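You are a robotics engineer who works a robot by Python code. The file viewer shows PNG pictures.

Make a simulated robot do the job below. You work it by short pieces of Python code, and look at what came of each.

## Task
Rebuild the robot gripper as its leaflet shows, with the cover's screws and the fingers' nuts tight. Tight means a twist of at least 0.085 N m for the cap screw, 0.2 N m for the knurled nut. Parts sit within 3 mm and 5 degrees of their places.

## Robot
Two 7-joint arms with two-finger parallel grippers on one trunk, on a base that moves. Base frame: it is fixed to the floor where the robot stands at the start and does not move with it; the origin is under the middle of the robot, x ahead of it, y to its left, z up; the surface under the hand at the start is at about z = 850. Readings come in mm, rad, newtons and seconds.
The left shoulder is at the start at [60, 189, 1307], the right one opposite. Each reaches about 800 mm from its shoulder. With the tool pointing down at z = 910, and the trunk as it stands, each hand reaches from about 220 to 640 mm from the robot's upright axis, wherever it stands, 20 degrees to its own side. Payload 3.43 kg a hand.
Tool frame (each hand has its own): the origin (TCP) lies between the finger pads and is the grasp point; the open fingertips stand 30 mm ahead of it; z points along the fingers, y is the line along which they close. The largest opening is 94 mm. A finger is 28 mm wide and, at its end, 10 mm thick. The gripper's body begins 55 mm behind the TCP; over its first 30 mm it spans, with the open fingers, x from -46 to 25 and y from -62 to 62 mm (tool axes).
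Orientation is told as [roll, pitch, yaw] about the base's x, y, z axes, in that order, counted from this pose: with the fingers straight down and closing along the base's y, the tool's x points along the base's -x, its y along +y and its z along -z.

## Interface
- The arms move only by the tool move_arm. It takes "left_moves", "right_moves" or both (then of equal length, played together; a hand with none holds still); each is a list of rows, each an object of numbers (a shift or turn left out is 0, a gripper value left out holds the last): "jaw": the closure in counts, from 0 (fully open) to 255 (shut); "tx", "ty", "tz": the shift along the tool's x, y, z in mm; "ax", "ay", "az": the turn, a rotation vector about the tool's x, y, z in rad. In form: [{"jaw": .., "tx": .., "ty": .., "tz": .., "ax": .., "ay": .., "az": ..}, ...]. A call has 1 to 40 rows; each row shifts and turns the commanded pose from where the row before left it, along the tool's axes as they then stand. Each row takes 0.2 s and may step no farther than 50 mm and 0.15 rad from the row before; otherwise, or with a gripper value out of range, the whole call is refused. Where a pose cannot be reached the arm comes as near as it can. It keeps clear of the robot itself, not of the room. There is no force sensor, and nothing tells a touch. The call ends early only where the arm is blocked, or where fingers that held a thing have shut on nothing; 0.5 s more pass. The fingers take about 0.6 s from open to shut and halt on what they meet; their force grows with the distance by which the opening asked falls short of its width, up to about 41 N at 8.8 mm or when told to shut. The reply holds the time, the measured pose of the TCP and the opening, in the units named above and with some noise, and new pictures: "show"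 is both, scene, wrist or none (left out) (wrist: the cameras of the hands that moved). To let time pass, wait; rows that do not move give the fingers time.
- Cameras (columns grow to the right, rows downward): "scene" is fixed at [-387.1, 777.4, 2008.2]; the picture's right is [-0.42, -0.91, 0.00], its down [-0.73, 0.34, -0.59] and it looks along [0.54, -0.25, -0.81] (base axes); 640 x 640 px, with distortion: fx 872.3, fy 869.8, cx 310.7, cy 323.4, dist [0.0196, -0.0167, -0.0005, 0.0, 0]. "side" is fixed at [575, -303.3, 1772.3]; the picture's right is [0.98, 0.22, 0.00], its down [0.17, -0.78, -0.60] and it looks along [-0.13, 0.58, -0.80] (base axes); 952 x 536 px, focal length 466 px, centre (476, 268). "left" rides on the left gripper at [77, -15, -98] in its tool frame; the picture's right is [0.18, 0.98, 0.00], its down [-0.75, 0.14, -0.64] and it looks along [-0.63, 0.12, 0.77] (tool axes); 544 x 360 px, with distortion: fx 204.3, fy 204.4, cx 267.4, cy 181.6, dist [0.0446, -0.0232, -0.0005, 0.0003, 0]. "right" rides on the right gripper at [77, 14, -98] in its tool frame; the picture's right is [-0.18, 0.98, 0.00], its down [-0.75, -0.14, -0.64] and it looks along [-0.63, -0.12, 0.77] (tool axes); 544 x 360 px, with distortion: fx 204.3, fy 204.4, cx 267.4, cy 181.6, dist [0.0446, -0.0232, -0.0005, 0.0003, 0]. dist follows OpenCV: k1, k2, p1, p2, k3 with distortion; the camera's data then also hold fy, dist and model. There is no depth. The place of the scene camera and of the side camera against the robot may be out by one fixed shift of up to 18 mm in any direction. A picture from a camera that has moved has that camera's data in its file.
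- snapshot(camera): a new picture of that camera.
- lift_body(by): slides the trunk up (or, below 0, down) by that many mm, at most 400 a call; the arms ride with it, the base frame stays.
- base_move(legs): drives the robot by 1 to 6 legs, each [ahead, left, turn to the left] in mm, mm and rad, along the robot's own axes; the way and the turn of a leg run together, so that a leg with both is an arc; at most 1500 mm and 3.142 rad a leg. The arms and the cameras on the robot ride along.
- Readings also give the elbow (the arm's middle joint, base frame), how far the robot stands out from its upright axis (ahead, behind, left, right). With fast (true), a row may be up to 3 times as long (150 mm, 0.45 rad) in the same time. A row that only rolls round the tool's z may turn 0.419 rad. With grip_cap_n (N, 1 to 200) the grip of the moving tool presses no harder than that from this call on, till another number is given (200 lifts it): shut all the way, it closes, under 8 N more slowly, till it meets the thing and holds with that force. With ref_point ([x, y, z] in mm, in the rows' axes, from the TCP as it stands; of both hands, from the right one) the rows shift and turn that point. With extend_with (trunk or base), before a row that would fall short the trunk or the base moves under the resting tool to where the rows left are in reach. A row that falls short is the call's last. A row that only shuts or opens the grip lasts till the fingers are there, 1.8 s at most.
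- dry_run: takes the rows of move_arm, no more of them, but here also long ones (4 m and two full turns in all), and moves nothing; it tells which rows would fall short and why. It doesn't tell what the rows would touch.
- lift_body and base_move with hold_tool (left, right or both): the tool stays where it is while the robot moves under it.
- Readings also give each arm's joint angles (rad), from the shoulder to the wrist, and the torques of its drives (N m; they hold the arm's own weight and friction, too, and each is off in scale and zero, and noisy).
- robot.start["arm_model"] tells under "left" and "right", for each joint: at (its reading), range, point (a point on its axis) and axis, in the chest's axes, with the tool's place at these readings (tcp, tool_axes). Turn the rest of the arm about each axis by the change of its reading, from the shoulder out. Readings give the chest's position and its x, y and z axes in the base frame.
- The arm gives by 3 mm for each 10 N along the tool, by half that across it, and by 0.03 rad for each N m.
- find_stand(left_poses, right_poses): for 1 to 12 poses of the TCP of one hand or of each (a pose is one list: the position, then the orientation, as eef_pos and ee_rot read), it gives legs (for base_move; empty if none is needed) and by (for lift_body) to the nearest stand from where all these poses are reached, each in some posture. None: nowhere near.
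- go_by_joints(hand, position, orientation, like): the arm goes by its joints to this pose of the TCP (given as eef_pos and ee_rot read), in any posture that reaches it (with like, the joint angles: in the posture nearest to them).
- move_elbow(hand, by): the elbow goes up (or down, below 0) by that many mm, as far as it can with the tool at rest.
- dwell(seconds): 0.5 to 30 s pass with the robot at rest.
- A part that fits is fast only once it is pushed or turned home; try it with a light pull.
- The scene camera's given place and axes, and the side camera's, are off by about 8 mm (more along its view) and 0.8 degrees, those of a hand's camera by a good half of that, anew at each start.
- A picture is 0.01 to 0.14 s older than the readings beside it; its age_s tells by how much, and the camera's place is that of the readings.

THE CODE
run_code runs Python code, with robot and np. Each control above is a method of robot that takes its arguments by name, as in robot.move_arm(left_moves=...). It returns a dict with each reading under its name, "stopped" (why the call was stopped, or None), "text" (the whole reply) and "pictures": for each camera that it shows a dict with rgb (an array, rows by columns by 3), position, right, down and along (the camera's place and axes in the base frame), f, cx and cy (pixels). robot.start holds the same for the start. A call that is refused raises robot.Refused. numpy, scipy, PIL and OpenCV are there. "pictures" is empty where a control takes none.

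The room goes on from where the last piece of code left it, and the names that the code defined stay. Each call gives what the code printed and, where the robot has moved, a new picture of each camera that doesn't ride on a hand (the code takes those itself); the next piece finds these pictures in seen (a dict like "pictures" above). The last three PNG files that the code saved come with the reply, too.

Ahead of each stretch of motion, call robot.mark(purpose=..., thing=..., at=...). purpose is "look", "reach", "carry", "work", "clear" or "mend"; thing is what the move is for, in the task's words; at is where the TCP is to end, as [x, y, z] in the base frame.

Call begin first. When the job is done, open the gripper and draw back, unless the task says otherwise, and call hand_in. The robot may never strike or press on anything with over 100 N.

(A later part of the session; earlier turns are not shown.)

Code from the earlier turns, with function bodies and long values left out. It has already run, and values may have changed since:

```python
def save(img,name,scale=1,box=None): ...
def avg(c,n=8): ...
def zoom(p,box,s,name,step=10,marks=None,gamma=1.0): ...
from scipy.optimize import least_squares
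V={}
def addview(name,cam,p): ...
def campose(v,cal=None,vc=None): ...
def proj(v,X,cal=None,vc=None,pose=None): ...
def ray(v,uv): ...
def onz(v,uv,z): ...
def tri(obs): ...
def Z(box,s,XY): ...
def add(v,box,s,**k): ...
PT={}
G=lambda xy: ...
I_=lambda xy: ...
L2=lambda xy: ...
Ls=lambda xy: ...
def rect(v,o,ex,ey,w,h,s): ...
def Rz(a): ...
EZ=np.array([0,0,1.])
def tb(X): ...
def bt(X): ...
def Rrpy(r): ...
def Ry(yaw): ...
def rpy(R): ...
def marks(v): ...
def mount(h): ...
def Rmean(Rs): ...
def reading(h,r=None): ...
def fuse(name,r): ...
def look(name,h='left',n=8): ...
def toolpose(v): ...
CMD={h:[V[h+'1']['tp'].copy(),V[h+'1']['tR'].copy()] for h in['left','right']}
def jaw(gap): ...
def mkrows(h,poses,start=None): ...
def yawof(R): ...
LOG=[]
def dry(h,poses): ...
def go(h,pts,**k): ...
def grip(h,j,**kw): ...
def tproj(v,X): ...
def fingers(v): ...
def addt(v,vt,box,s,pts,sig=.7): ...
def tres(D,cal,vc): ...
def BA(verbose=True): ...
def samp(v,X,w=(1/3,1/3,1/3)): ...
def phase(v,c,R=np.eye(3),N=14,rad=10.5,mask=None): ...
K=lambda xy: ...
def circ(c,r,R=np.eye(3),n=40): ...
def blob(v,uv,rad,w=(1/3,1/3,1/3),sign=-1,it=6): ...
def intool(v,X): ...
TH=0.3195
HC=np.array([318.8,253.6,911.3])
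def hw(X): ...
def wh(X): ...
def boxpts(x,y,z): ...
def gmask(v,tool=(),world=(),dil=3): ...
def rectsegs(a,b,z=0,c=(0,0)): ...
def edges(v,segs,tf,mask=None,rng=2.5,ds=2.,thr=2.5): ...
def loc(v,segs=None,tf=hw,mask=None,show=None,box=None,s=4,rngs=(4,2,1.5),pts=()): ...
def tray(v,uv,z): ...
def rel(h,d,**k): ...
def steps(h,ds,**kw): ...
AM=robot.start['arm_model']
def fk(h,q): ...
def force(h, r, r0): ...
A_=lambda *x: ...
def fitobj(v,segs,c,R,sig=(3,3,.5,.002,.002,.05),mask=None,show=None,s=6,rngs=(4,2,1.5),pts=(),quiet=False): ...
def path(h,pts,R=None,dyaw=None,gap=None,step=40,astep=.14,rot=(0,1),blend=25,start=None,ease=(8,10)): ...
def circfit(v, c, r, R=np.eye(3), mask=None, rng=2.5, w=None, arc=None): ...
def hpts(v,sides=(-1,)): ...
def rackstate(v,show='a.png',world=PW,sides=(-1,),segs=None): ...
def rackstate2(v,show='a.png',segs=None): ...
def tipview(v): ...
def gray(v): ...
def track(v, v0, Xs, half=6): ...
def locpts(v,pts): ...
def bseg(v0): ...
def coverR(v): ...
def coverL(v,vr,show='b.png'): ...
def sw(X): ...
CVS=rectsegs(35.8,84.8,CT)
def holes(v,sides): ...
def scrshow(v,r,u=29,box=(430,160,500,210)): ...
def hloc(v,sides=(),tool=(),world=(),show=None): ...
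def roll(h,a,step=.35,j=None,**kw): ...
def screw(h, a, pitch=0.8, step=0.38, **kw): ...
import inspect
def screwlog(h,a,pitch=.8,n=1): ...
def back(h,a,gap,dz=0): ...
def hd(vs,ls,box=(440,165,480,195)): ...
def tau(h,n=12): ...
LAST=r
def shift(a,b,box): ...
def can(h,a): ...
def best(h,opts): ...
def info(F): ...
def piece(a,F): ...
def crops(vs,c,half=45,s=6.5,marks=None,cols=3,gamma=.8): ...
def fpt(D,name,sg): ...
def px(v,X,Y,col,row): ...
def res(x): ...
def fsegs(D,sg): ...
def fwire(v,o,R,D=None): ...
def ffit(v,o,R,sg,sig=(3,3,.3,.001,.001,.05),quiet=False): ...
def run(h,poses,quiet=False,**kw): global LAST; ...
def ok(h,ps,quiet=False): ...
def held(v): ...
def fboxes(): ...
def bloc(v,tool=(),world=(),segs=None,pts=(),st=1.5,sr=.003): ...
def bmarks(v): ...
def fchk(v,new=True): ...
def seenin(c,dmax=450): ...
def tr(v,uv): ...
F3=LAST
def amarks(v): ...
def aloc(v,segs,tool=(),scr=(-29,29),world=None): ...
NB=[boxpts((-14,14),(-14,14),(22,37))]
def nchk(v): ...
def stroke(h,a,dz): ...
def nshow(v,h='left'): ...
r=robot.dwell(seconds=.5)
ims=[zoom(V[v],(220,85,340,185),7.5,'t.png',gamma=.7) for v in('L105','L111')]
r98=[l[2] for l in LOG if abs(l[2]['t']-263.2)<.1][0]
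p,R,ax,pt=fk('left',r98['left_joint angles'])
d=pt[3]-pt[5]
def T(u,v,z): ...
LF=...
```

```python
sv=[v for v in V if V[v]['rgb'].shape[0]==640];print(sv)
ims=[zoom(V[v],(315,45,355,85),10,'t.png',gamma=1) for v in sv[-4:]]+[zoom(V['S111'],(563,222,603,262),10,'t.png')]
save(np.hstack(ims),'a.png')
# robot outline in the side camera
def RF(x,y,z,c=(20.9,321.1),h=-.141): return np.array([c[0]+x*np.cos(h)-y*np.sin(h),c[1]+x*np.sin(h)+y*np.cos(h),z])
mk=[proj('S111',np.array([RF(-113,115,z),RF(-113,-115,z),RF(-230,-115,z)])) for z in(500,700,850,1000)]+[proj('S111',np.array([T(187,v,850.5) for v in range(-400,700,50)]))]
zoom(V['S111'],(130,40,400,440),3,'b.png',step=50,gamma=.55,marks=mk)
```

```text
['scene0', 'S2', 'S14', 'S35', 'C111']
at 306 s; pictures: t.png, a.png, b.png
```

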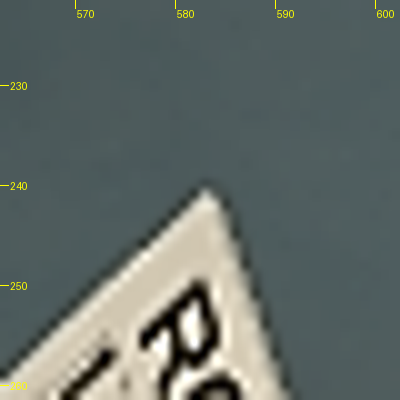

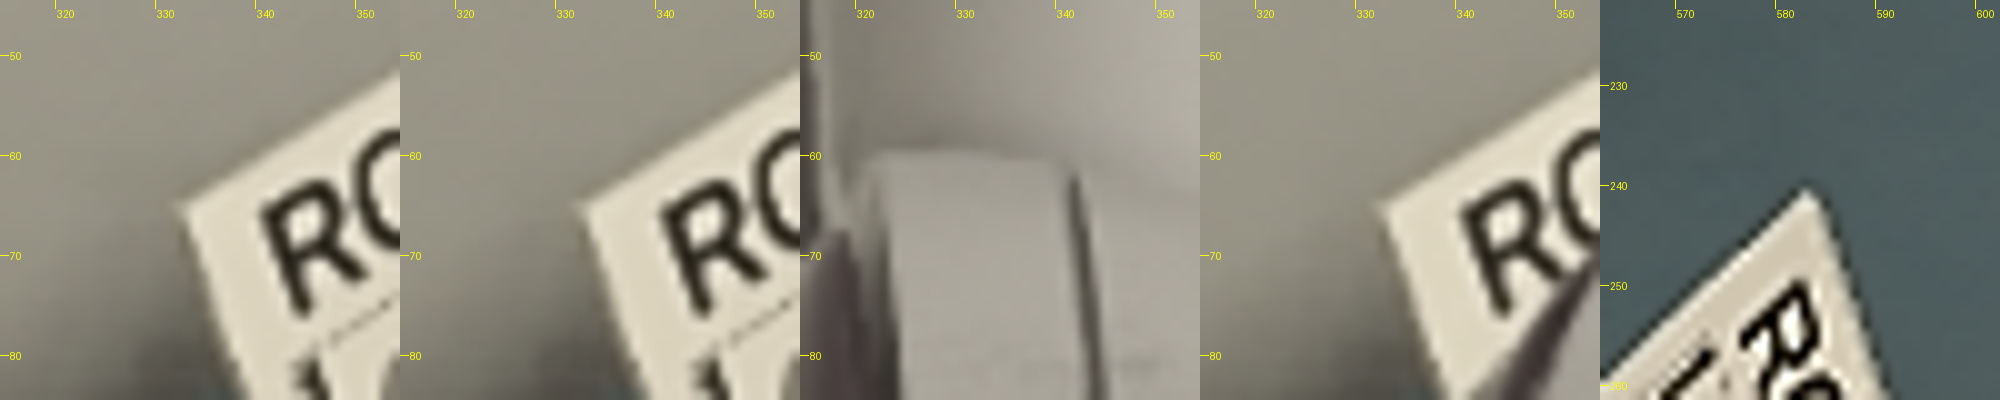

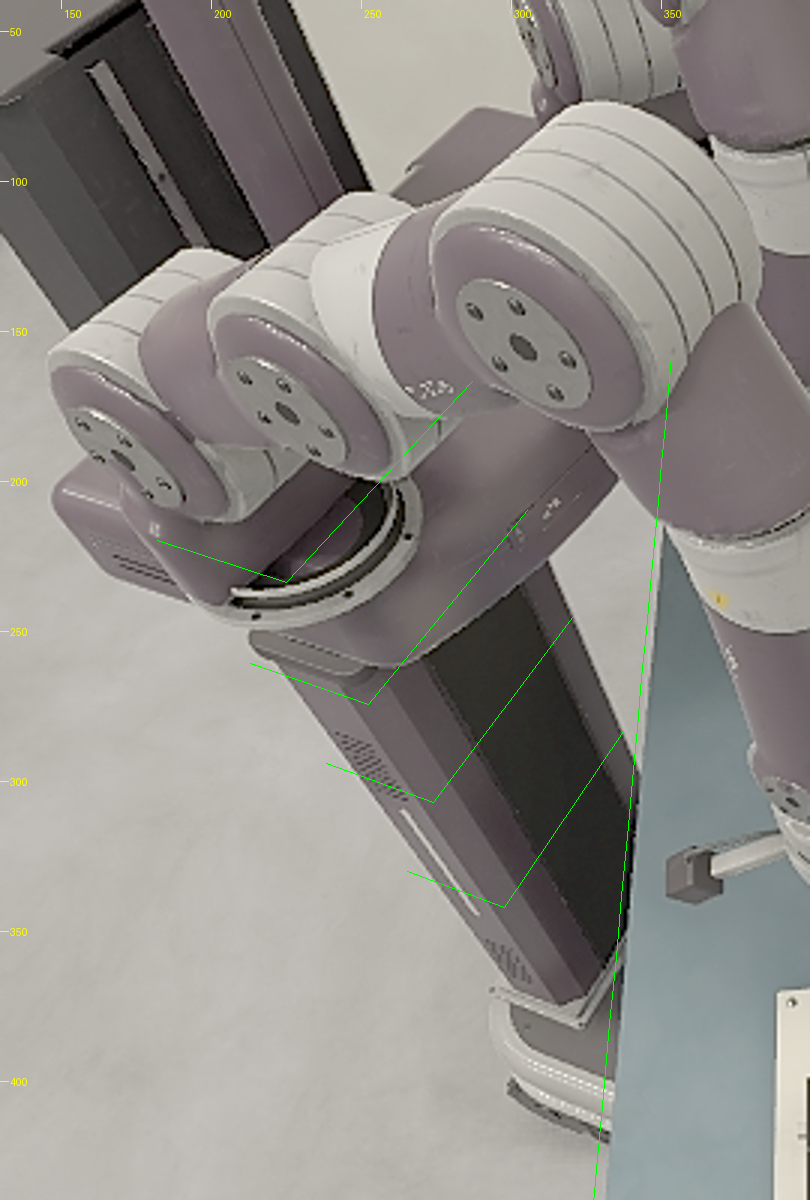

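```python
X=tri([('C111',(332,64.5)),('S111',(583.5,240))]);print(tb(X),proj('C111',X),proj('S111',X))
LT=tb(X);print('right top corner',tb(onz('S111',(668,490.5),LT[2])))
print(tb(PT['nut2']))
# forearm steepness for the postures the robot has chosen so far
for h,c_,r in LOG:
    q=r[h+'_joint angles'];p,R,ax,pt=fk(h,q);D=np.hypot(*(pt[5]-pt[1])[:2])
    if D>430: print(h,r['t'],round(D),'dz',round(pt[5][2]-pt[1][2]),'j5 elev',round(np.degrees(np.arcsin(ax[4][2])),1),q[1:4],r['chest position'][2])
m=AM['right'];print(m['range'])
P_=np.array(m['point']);print([np.linalg.norm(P_[i+1]-P_[i]).round(1) for i in range(6)],np.linalg.norm(P_[5]-P_[3]))
for D in (450,470,490,510):
  for dz in (-210,-260):
    out=[]
    for q3 in (0.,.2,.47):
        def f(x):
            p,R,ax,pt=fk('right',[0,x[0],q3,x[1],0,0,0]);return [np.hypot(*(pt[5]-pt[1])[:2])-D,pt[5][2]-pt[1][2]-dz]
        x=least_squares(f,[1.2,.9]).x;p,R,ax,pt=fk('right',[0,x[0],q3,x[1],0,0,0]);out.append(round(np.degrees(np.arcsin(ax[4][2])),1))
    print(D,dz,out)
```

```text
[ 692.12   57.88 1114.2 ] [332.06  64.56] [583.56 239.96]
right top corner [ 702.3  -361.65 1114.2 ]
[821.19 -60.38 864.92]
left 9.2 514 dz -167 j5 elev 51.4 [1.388, 0.007, 1.075] 1305.7
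left 11.0 517 dz -215 j5 elev 50.6 [1.559, -0.012, 0.908] 1306.9
left 12.6 520 dz -215 j5 elev 49.7 [1.573, -0.021, 0.888] 1306.9
left 168.7 431 dz -181 j5 elev 69.6 [1.112, 0.307, 1.367] 1302.0
left 169.5 433 dz -202 j5 elev 70.1 [1.178, 0.304, 1.312] 1302.0
left 170.1 433 dz -202 j5 elev 70.0 [1.178, 0.304, 1.311] 1302.0
left 261.5 506 dz -184 j5 elev 48.1 [1.223, 0.515, 0.674] 1301.4
left 262.6 509 dz -207 j5 elev 47.6 [1.328, 0.466, 0.609] 1301.4
left 263.2 509 dz -207 j5 elev 47.7 [1.328, 0.468, 0.609] 1301.4
[[-2.25147, 2.25147], [-0.31416, 2.70526], [-0.45379, 1.65806], [0.03491, 2.56563], [-2.86234, 2.86234], [-2.00713, 0.95993], [-3.00197, 3.00197]]
[np.float64(100.0), np.float64(158.8), np.float64(162.5), np.float64(93.3), np.float64(183.9), np.float64(70.0)] 272.7031536304632
450 -210 [np.float64(-68.4), np.float64(-67.2), np.float64(-64.4)]
450 -260 [np.float64(-68.5), np.float64(-67.3), np.float64(-64.2)]
470 -210 [np.float64(-63.7), np.float64(-62.4), np.float64(-59.4)]
470 -260 [np.float64(-63.3), np.float64(-61.9), np.float64(-58.4)]
490 -210 [np.float64(-58.6), np.float64(-57.2), np.float64(-53.8)]
490 -260 [np.float64(-57.5), np.float64(-55.8), np.float64(-51.5)]
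510 -210 [np.float64(-52.9), np.float64(-51.3), np.float64(-47.1)]
510 -260 [np.float64(-50.4), np.float64(-48.1), np.float64(-40.3)]
at 306 s; pictures: none, as the robot has not moved
```

```python
def grid(x,y,z,d=12): return np.array(np.meshgrid(*[np.linspace(a,b,max(2,int(abs(b-a)/d)+1)) for a,b in (x,y,z)])).reshape(3,-1).T
def hand(gap,h='right'):
    s=14 if h=='right' else -15;g=gap/2
    P=[grid((-14,14),(g,g+15),(-55,33)),grid((-14,14),(-g-15,-g),(-55,33)),grid((-46,26),(-62,62),(-110,-40)),grid((55,113),(s-22,s+22),(-130,-72)),grid((30,90),(s-10,s+10),(-140,-110))]
    P+=[np.array([[48*np.cos(a),48*np.sin(a),z] for a in np.linspace(0,6.28,24) for z in range(-255,-109,12)])]
    return np.vstack(P)
def dleaf(Q):
    a=np.array([538,850.]);b=np.array([696,1115.]);d=(b-a)/np.linalg.norm(b-a);w=Q[:,[0,2]]-a;t=np.clip(w@d,0,np.linalg.norm(b-a))
    return np.sqrt((np.linalg.norm(w-t[:,None]*d,axis=1))**2+np.clip(Q[:,1]-59,0,None)**2).min()
HT=tb(HC)
def dbox(Q,lo,hi): return np.linalg.norm(np.maximum(np.maximum(np.array(lo)-Q,Q-np.array(hi)),0),axis=1).min()
def clear(p,yaw,gap,sh=None,h='right',el=52):
    Q=tb(p+hand(gap,h)@Ry(yaw).T)
    out=[dleaf(Q),885-Q[:,0].max(),min(dbox(Q-HT,(-37,-87,-60),(37,87,11)),dbox(Q-HT,(-12,-72,0),(12,72,38)),dbox(Q-HT,(-12,-25,0),(12,25,77))),dbox(Q,(538,-368,850),(740,58,856))]
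    if sh is not None:
        w=tb(p)+[0,0,205];d=np.array(sh)-w[:2];d/=np.linalg.norm(d);e=np.radians(el);out.append(dleaf(w+np.linspace(0,250,40)[:,None]*np.r_[d*np.cos(e),np.sin(e)])-48)
    return np.array(out)
def rot2(a): return np.array([[np.cos(a),-np.sin(a)],[np.sin(a),np.cos(a)]])
c0=np.array([20.9,321.1]);h0=-.141;h1=TH+.3;c1=T(238,268,0)[:2]
rp=rot2(-h0)@(np.array([382.3,56.6])-c0);ry=.653-h0
res_=[clear(np.r_[c0+rot2(h)@rp,986],ry+h,80) for h in np.linspace(h0,h1,20)];print('turn',np.min(res_,0))
res_=[clear(np.r_[c0+(c1-c0)*s+rot2(h1)@rp,986],ry+h1,80) for s in np.linspace(0,1,10)];print('drive',np.min(res_,0))
pA=np.r_[c1+rot2(h1)@rp,986];sh=tb(np.r_[c1+rot2(h1)@[60,-189],0])[:2];print(tb(pA),sh,rot2(-h1)@(c1-c0),h1-h0)
st=(pA,Ry(ry+h1))
ps=path('right',[T(795,175,975),T(803,0,935),T(803,-60.4,915)],R=Ry(TH+np.pi/2),rot=(.02,.27),step=30,start=st,blend=45)
for a in ps: print(tb(a[0]).round(),round(yawof(a[1])-TH,2),clear(a[0],yawof(a[1]),70,sh).round())
```

```text
turn [ 27.15 248.38  31.99  97.  ]
drive [ 31.97 131.08  91.14 130.56]
[677.72 183.07 986.  ] [351.17 105.17] [103.11 -63.6 ] 0.7605
[684. 183. 985.] 1.09 [ 27. 124. 216. 131.  97.]
[699. 182. 984.] 1.17 [ 15. 111. 229. 132.  95.]
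[720. 180. 982.] 1.29 [ 11.  93. 250. 135.  95.]
[745. 178. 980.] 1.43 [ 13.  72. 275. 141.  99.]
[769. 174. 977.] 1.56 [ 37.  54. 300. 135. 104.]
[790. 157. 971.] 1.57 [ 60.  33. 321. 118. 100.]
[797. 130. 965.] 1.57 [ 68.  26. 326.  95.  85.]
[798. 101. 958.] 1.57 [ 61.  25. 326.  76.  70.]
[800.  73. 952.] 1.57 [ 57.  23. 326.  63.  60.]
[801.  44. 945.] 1.57 [ 57.  22. 326.  57.  57.]
[802.  16. 939.] 1.57 [ 59.  21. 326.  51.  54.]
[803. -12. 931.] 1.57 [ 59.  20. 326.  44.  50.]
[803. -37. 923.] 1.57 [ 59.  20. 327.  36.  45.]
[803. -53. 917.] 1.57 [ 59.  20. 329.  31.  43.]
[803. -60. 915.] 1.57 [ 59.  20. 330.  29.  41.]
at 306 s; pictures: none, as the robot has not moved
```

```python
park=RF(335,125,1005)
robot.mark(purpose="clear",thing="knurled nut",at=[float(x) for x in park])
p,R=CMD['left']
ps=[(p,R,jaw(30))]+path('left',[p+EZ*30,park],R=Ry(yawof(R)+.8),dyaw=.8,rot=(.25,1),step=25,blend=12)
assert ok('left',ps);print([wh(a[0]).round() for a in ps])
run('left',ps)
look('L112');look('R112','right')
a=zoom(V['L112'],(0,0,544,360),2.2,'t.png',step=50,gamma=.8);save(np.array(a),'b.png')
u=proj('L112',hw([0,20,20])).round().astype(int);print(u)
zoom(V['L112'],(u[0]-80,u[1]-70,u[0]+80,u[1]+70),7,'a.png',gamma=.7)
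```

```text
[array([ 0., 59., 62.]), array([ 0., 59., 69.]), array([ 0., 59., 84.]), array([14., 68., 92.]), array([29., 78., 92.]), array([44., 87., 93.]), array([59., 97., 93.]), array([ 74., 107.,  93.]), array([ 87., 116.,  94.]), array([ 94., 121.,  94.])]
t 308.4 cmd [ 370.14  397.78 1005.  ] err [ 1.66 -0.08  0.5 ] [-5.55  1.79  2.71] gap 29.7 q7 -2.567 tau [-0.51, -8.66, -6.67, -2.2, -0.07, -0.05, -0.02] chest z 1302.2
L112 cam-derived [ 371.27  395.97 1006.08] [    3.86    -1.64 -2911.44] eef [ 371.8  397.7 1005.5] [    5.    -3. -2912.]
R112 cam-derived [382.62  57.65 987.35] [  4.54  -1.54 651.8 ] eef [382.3  57.3 986.4] [  3.  -1. 653.]
[336 201]
at 308 s; pictures: scene, side, t.png, b.png, a.png
```

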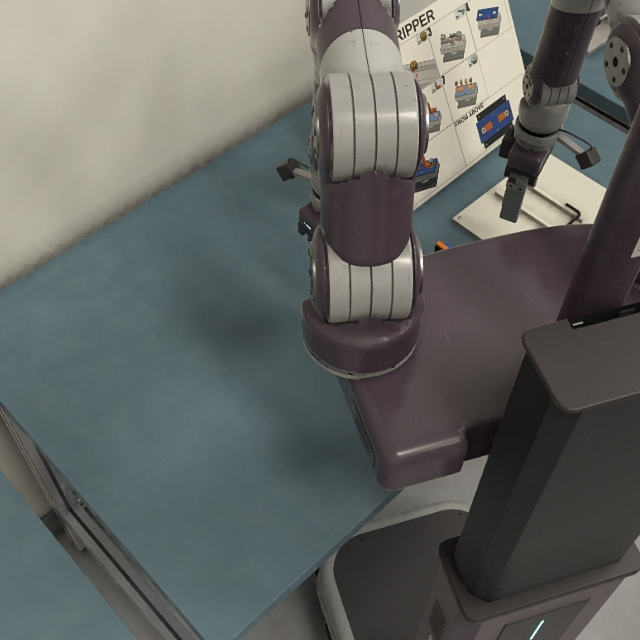

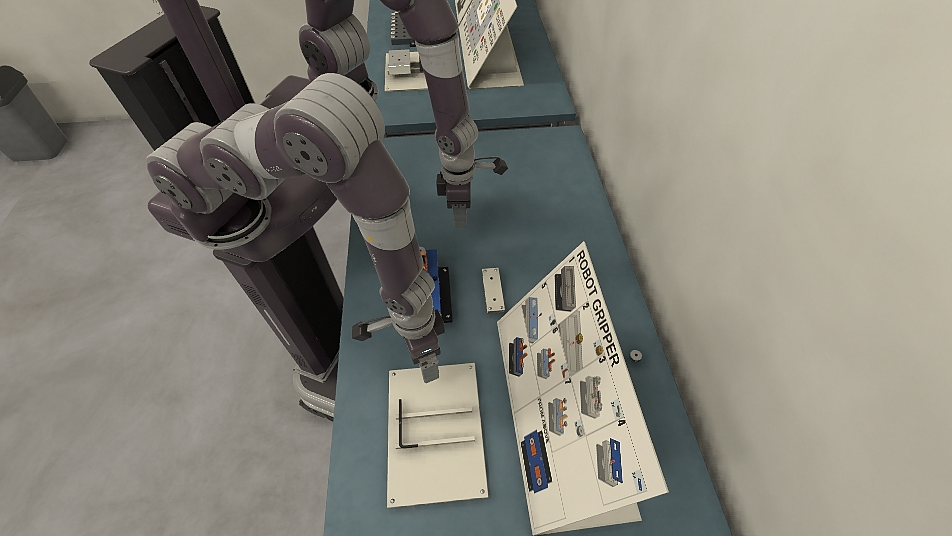

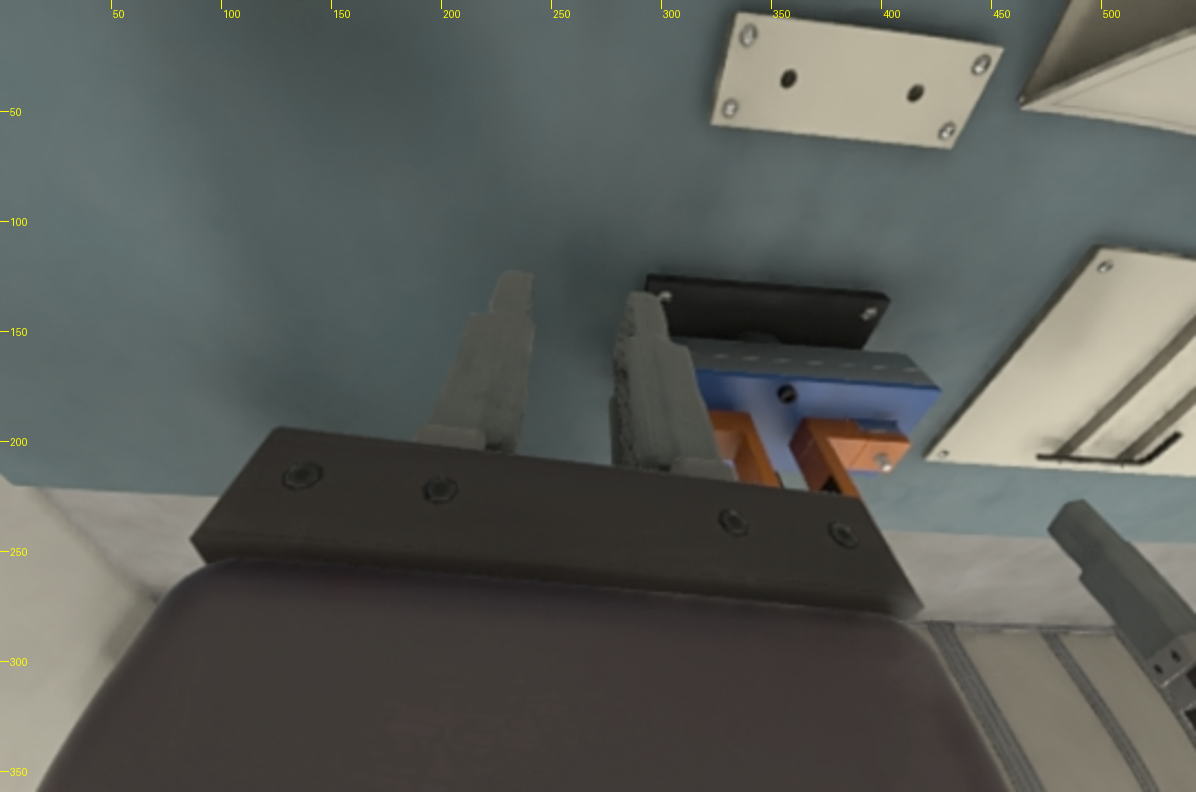

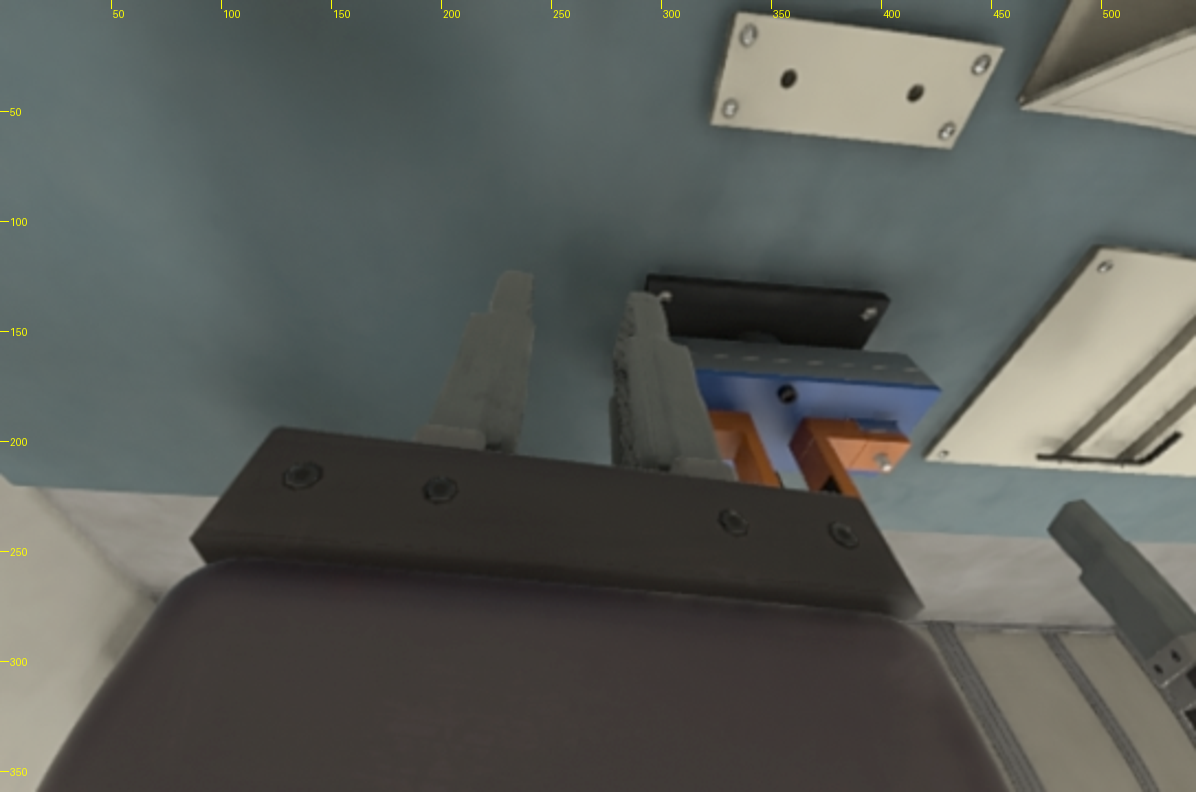

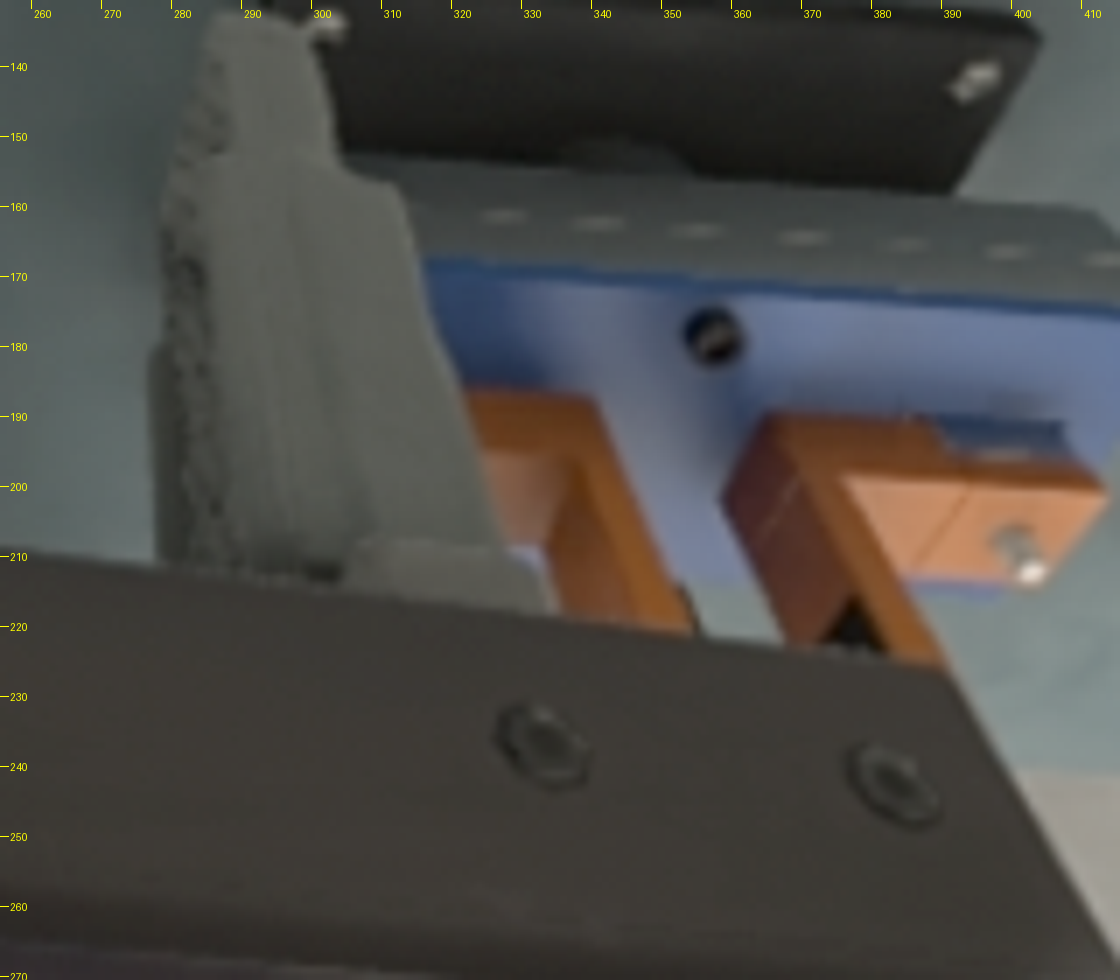

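```python
n2=PT['nut2'].copy()
robot.mark(purpose="reach",thing="knurled nut",at=[float(x) for x in T(808,-60.4,888)])
r=robot.base_move(legs=[[0,0,.76],[103,-62,0]]);LAST=r;print(r['text'])
def resync(tag):
    for h in('left','right'):
        v=h[0].upper()+tag;CMD[h]=list(reading(h));look(v,h);CMD[h]=[V[v]['tp'].copy(),V[v]['tR'].copy()];print(h,tb(CMD[h][0]),yawof(CMD[h][1])-TH)
resync('113')
rb=r['robot x, y, heading'];sh=tb(np.r_[np.array(rb[:2])+rot2(rb[2])@[60,-189],0])[:2];print(sh)
zoom(V['R113'],(0,0,544,360),2.2,'a.png',step=50,gamma=.8,marks=[proj('R113',n2),proj('R113',np.array([T(885,v,850.5) for v in range(0,400,50)])),proj('R113',np.array([T(538,58,852),T(738,58,852),T(738,-50,852)]))])
```

```text
t: 312.1
left_eef_pos: [342.6, 631.8, 1003.2]
left_ee_rot: [0.0, -0.004, -2.146]
left_finger_gap: 29.7
left_joint angles: [-0.222, 0.248, 1.021, 1.695, 0.014, 0.178, -2.562]
left_joint torques: [-0.43, -9.31, -6.79, -1.47, -0.09, -0.11, 0.04]
left_elbow: [261.7, 598.7, 1467.6]
right_eef_pos: [587.9, 391.8, 985.2]
right_ee_rot: [0.001, 0.001, 1.416]
right_finger_gap: 79.9
right_joint angles: [0.065, 1.059, -0.211, 2.22, -0.012, 0.073, -0.845]
right_joint torques: [-0.13, -16.2, -6.69, -0.91, 0.03, -0.02, -0.07]
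right_elbow: [538.6, 361.6, 1458.6]
trunk travel left (down, up): [-875.0, 115.0]
robot x, y, heading: [140.5, 332.3, 0.63]
stands out: [450.0, 253.0, 266.0, 279.0]
chest position: [145.5, 332.7, 1302.6]
chest axes: [[0.8113, 0.5846, -0.0035], [-0.5846, 0.8113, 0.0012], [0.0036, 0.0011, 1.0]]
L113 cam-derived [ 342.04  630.38 1003.89] [   -0.95    -3.98 -2146.6 ] eef [ 342.6  631.8 1003.2] [    0.    -4. -2146.]
left [ 523.21  491.63 1003.55] -2.465799746126891
R113 cam-derived [586.66 392.11 986.26] [   0.76    1.73 1416.96] eef [587.9 391.8 985.2] [   1.    1. 1416.]
right [680.67 187.66 985.73] 1.0969777780551158
[352.64 109.72]
at 312 s; pictures: scene, side, a.png
```

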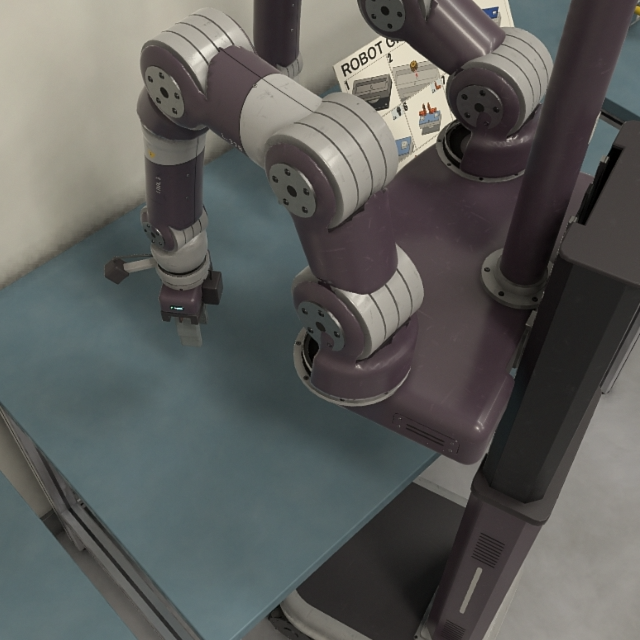

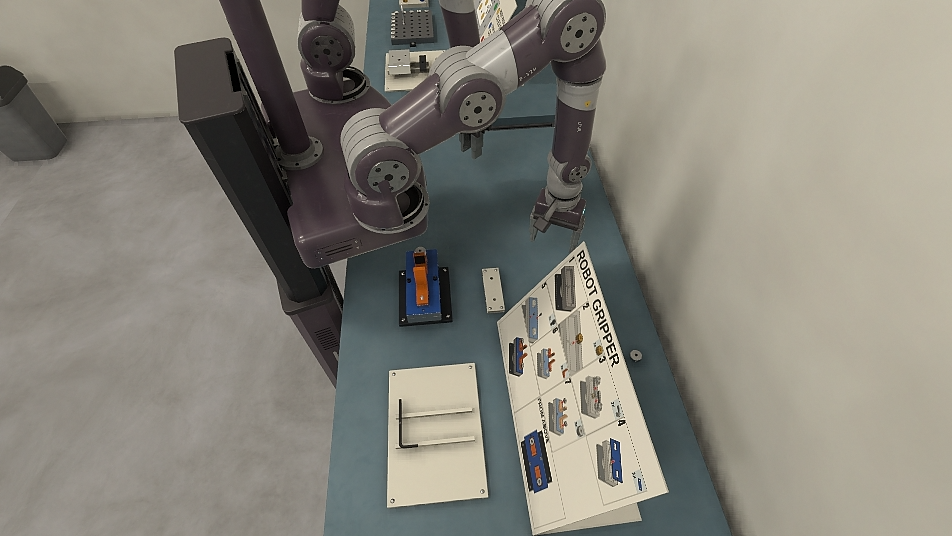

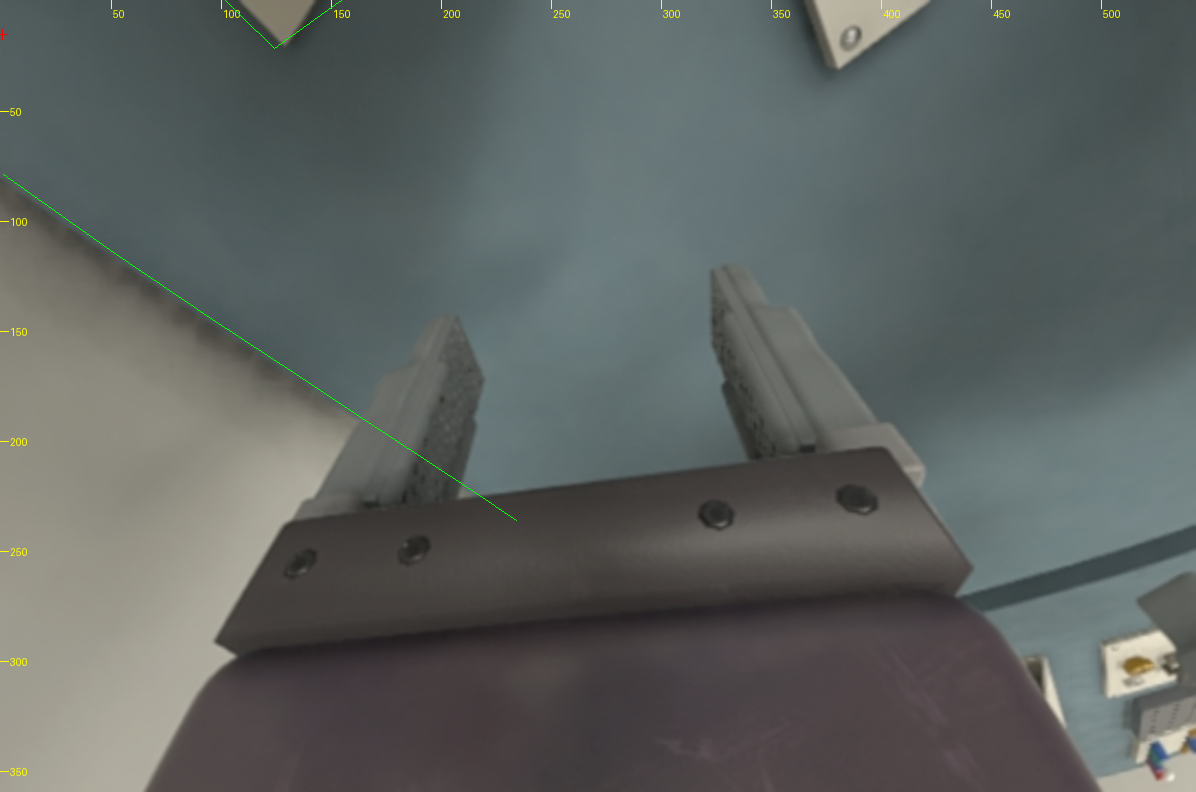

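```python
for u in [(97,291),(441,257),(130,237),(402,203)]:
    o,dv=tr('R113',u);print((o+dv*(25-o[0])/dv[0]).round(1))
y2=TH+np.pi/2
ps=path('right',[T(805,195,975),T(809,85,950)],R=Ry(y2),rot=(.22,.55),step=30,blend=50)
ps=[(a,b,jaw(56)) for a,b,_ in ps]
print(np.min([clear(a[0],yawof(a[1]),70,sh) for a in ps],0));assert ok('right',ps)
run('right',ps)
def elev():
    p,R,ax,pt=fk('right',LAST['right_joint angles']);print('forearm elevation',np.degrees(np.arcsin(-ax[4][2])),LAST['right_joint angles'],tb(LAST['right_eef_pos']),tb(LAST['right_elbow']))
elev();look('R114','right')
zoom(V['R114'],(0,0,544,360),2.2,'a.png',step=50,gamma=.8,marks=[proj('R114',n2),proj('R114',np.array([T(885,v,850.5) for v in range(-50,300,50)])),proj('R114',np.array([T(638,58,852),T(738,58,852),T(738,-50,852)]))])
```

```text
[ 25.  -44.6 -72.9]
[ 25.   45.5 -72.8]
[ 25.  -44.3 -55. ]
[ 25.   45.4 -55.3]
[ 26.05  14.   218.61  65.2   68.93]
t 314.8 cmd [741.36 334.8  950.  ] err [-1.46 -0.3   0.  ] [ 0.64  1.26 -0.3 ] gap 55.8 q7 -1.623 tau [-0.17, -19.55, -9.65, -2.88, -0.13, -0.06, 0.03] chest z 1302.5
forearm elevation 65.345555428928 [0.356, 1.326, -0.262, 1.648, 0.0, 0.428, -1.623] [807.52  85.18 950.  ] [ 662.41   93.89 1389.3 ]
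R114 cam-derived [740.22 335.06 949.42] [  -1.03   -0.03 1892.74] eef [739.9 334.5 950. ] [   1.   -1. 1890.]
at 315 s; pictures: scene, side, a.png
```

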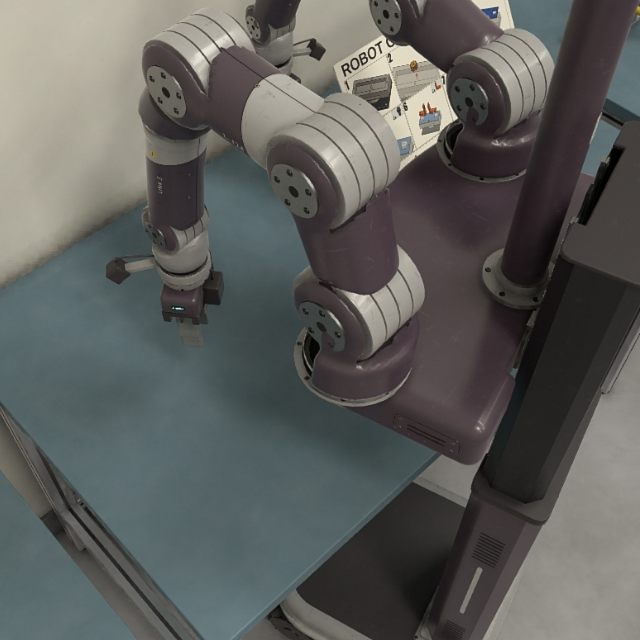

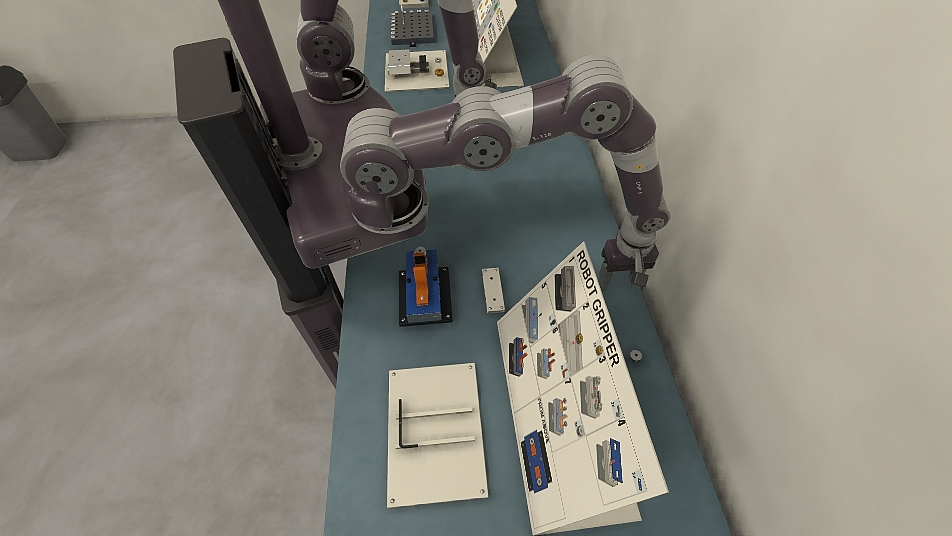

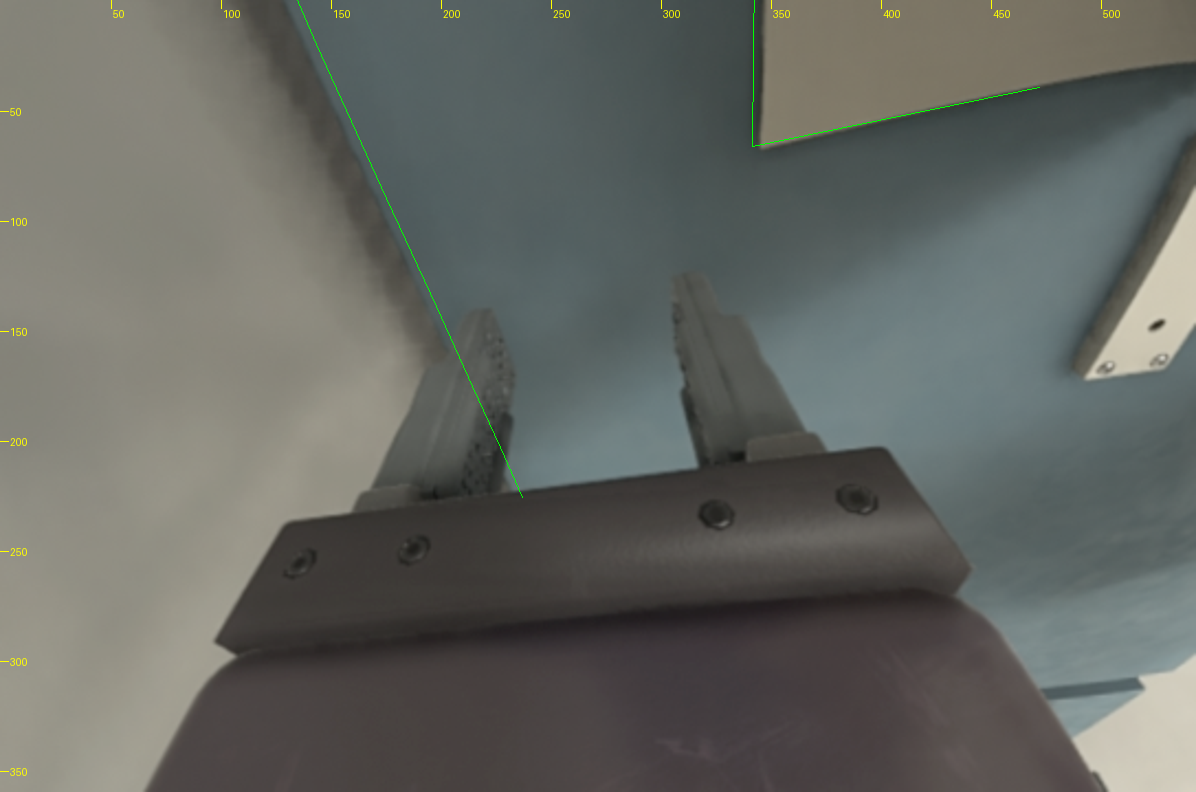

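```python
ps=path('right',[T(820,-50,928),T(821.5,-60.4,912)],step=28,blend=20,gap=42)
assert ok('right',ps)
run('right',ps);elev();look('R115','right')
uv,c1,r1=circfit('R115',[n2[0],n2[1],864.2],12,w=(-1,-1,-1),mask=gmask('R115',dil=1),rng=5);print(tb(c1),r1,intool('R115',c1))
uv,c2,r2=circfit('R115',c1,3,w=(1,1,1));print(tb(c2),r2,intool('R115',c2))
zoom(V['R115'],(215,80,325,190),7,'a.png',gamma=.8,marks=[proj('R115',circ(c1,r1)),proj('R115',circ(c2,r2))])
```

```text
t 317.0 cmd [798.9  200.68 912.  ] err [-0.4  -0.58  1.6 ] [ 0.32  2.21 -0.3 ] gap 41.7 q7 -1.92 tau [-0.26, -21.13, -10.1, -3.22, -0.17, -0.1, 0.01] chest z 1302.5
forearm elevation 56.95410507285723 [0.651, 1.52, -0.264, 1.309, 0.0, 0.576, -1.92] [820.94 -60.83 913.6 ] [ 654.19   -1.34 1326.5 ]
R115 cam-derived [798.41 200.47 911.94] [   1.64   -2.12 1892.71] eef [798.5 200.1 913.6] [   2.   -1. 1890.]
[822.52 -58.42 864.2 ] 12.018423200441323 [-2.15 -1.65 48.57]
[822.64 -57.84 864.2 ] 3.011563498304065 [-2.72 -1.77 48.57]
at 317 s; pictures: scene, side, a.png
```

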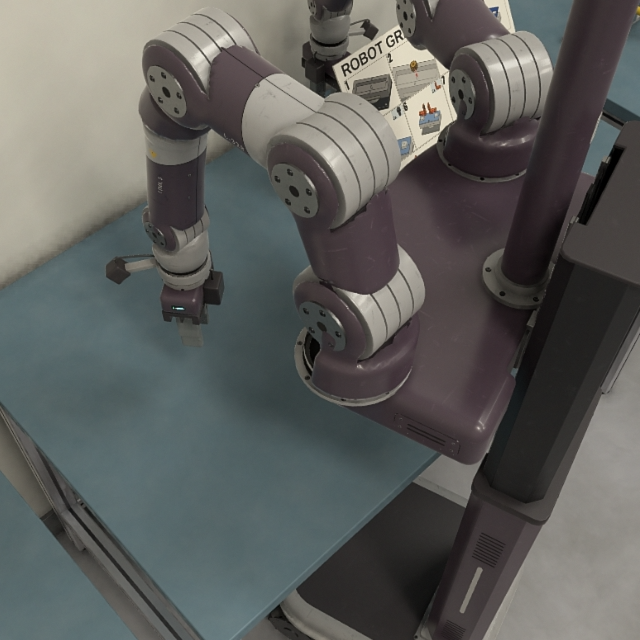

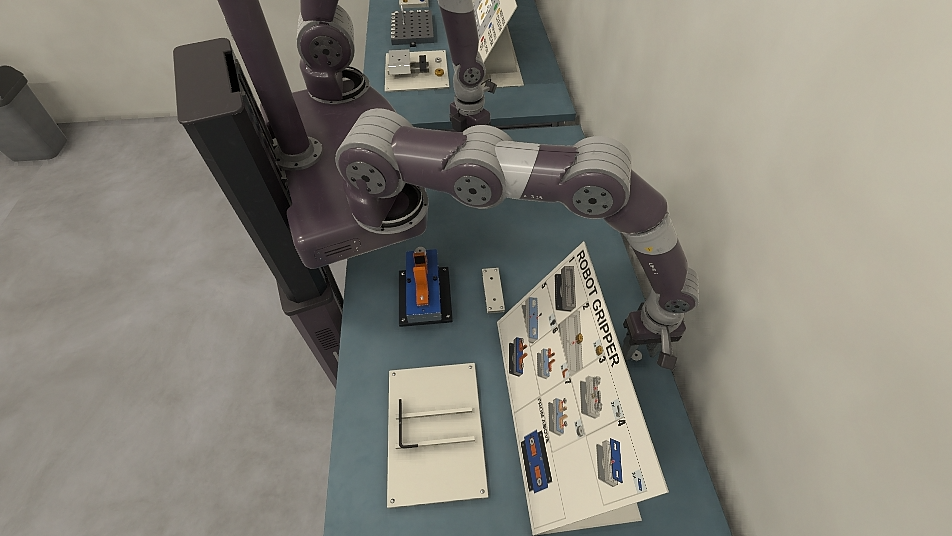

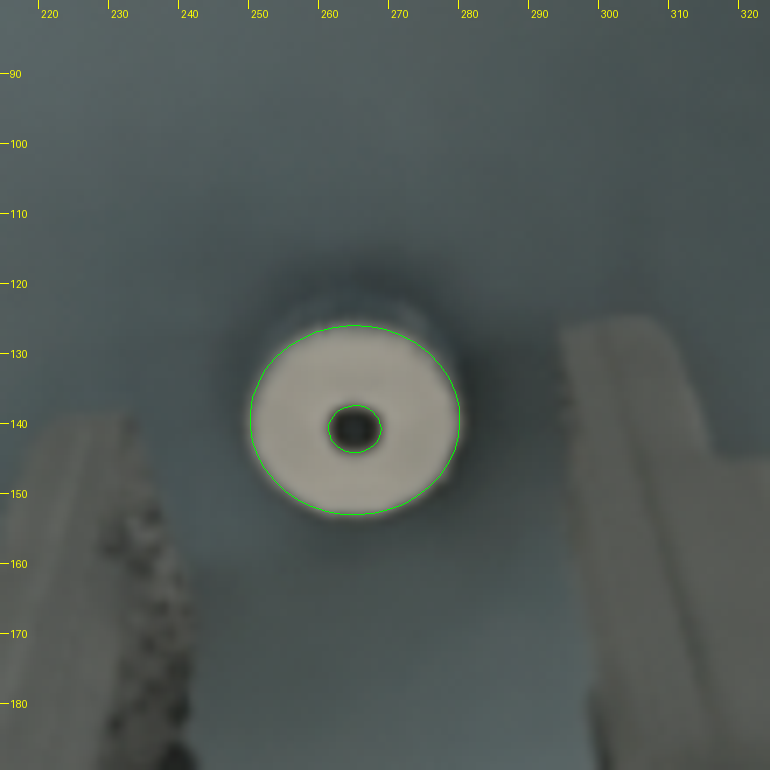

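```python
p,R=CMD['right']
go('right',[p+R@[-2.1,-1.6,24.5]],step=12)
look('R116','right')
uv,c2,r2=circfit('R116',c2,3,w=(1,1,1));e=intool('R116',c2);print(tb(c2),r2,e)
uv,c1,r1=circfit('R116',c2,12,w=(-1,-1,-1),mask=gmask('R116',dil=1));e1=intool('R116',c1);print(r1,e1)
assert 21<e[2]<27
p,R=CMD['right'];p=p+R@[(e[0]+e1[0])/2,e[1]*.7,0]
run('right',[(p,R,jaw(30)),(p,R,255)])
look('R117','right')
pt,Rt=toolpose('R117');uv,c2,r2=circfit('R117',pt+Rt@[0,0,e[2]],3,w=(1,1,1));NIN=intool('R117',c2);print(NIN,r2)
zoom(V['R117'],(220,110,310,190),9,'a.png',gamma=.8,marks=[proj('R117',circ(c2,12)),proj('R117',circ(c2,r2))])
```

```text
t 318.1 cmd [799.76 203.18 887.5 ] err [-0.06 -1.28  0.  ] [ 0.32  2.21 -0.3 ] gap 41.7 q7 -1.915 tau [-0.1, -21.34, -10.3, -3.12, -0.04, -0.1, 0.01] chest z 1302.5
R116 cam-derived [797.98 203.85 887.76] [   3.06   -1.38 1892.99] eef [799.7 201.9 887.5] [   2.   -1. 1890.]
[822.25 -58.39 864.2 ] 3.01587202365306 [ 0.12 -0.17 23.43]
11.852452173462167 [ 0.59 -0.15 23.43]
t 319.3 cmd [799.98 202.88 887.5 ] err [ 0.22 -1.38 -0.1 ] [1.59 4.74 2.71] gap 23.4 q7 -1.916 tau [-0.21, -21.34, -10.52, -3.44, -0.06, -0.07, -0.01] chest z 1302.5
R117 cam-derived [798.4  202.99 887.79] [   4.03   -1.9  1891.36] eef [800.2 201.5 887.4] [   4.   -3. 1893.]
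[-0.17 -0.22 23.43] 2.9975580336738528
at 319 s; pictures: scene, side, a.png
```

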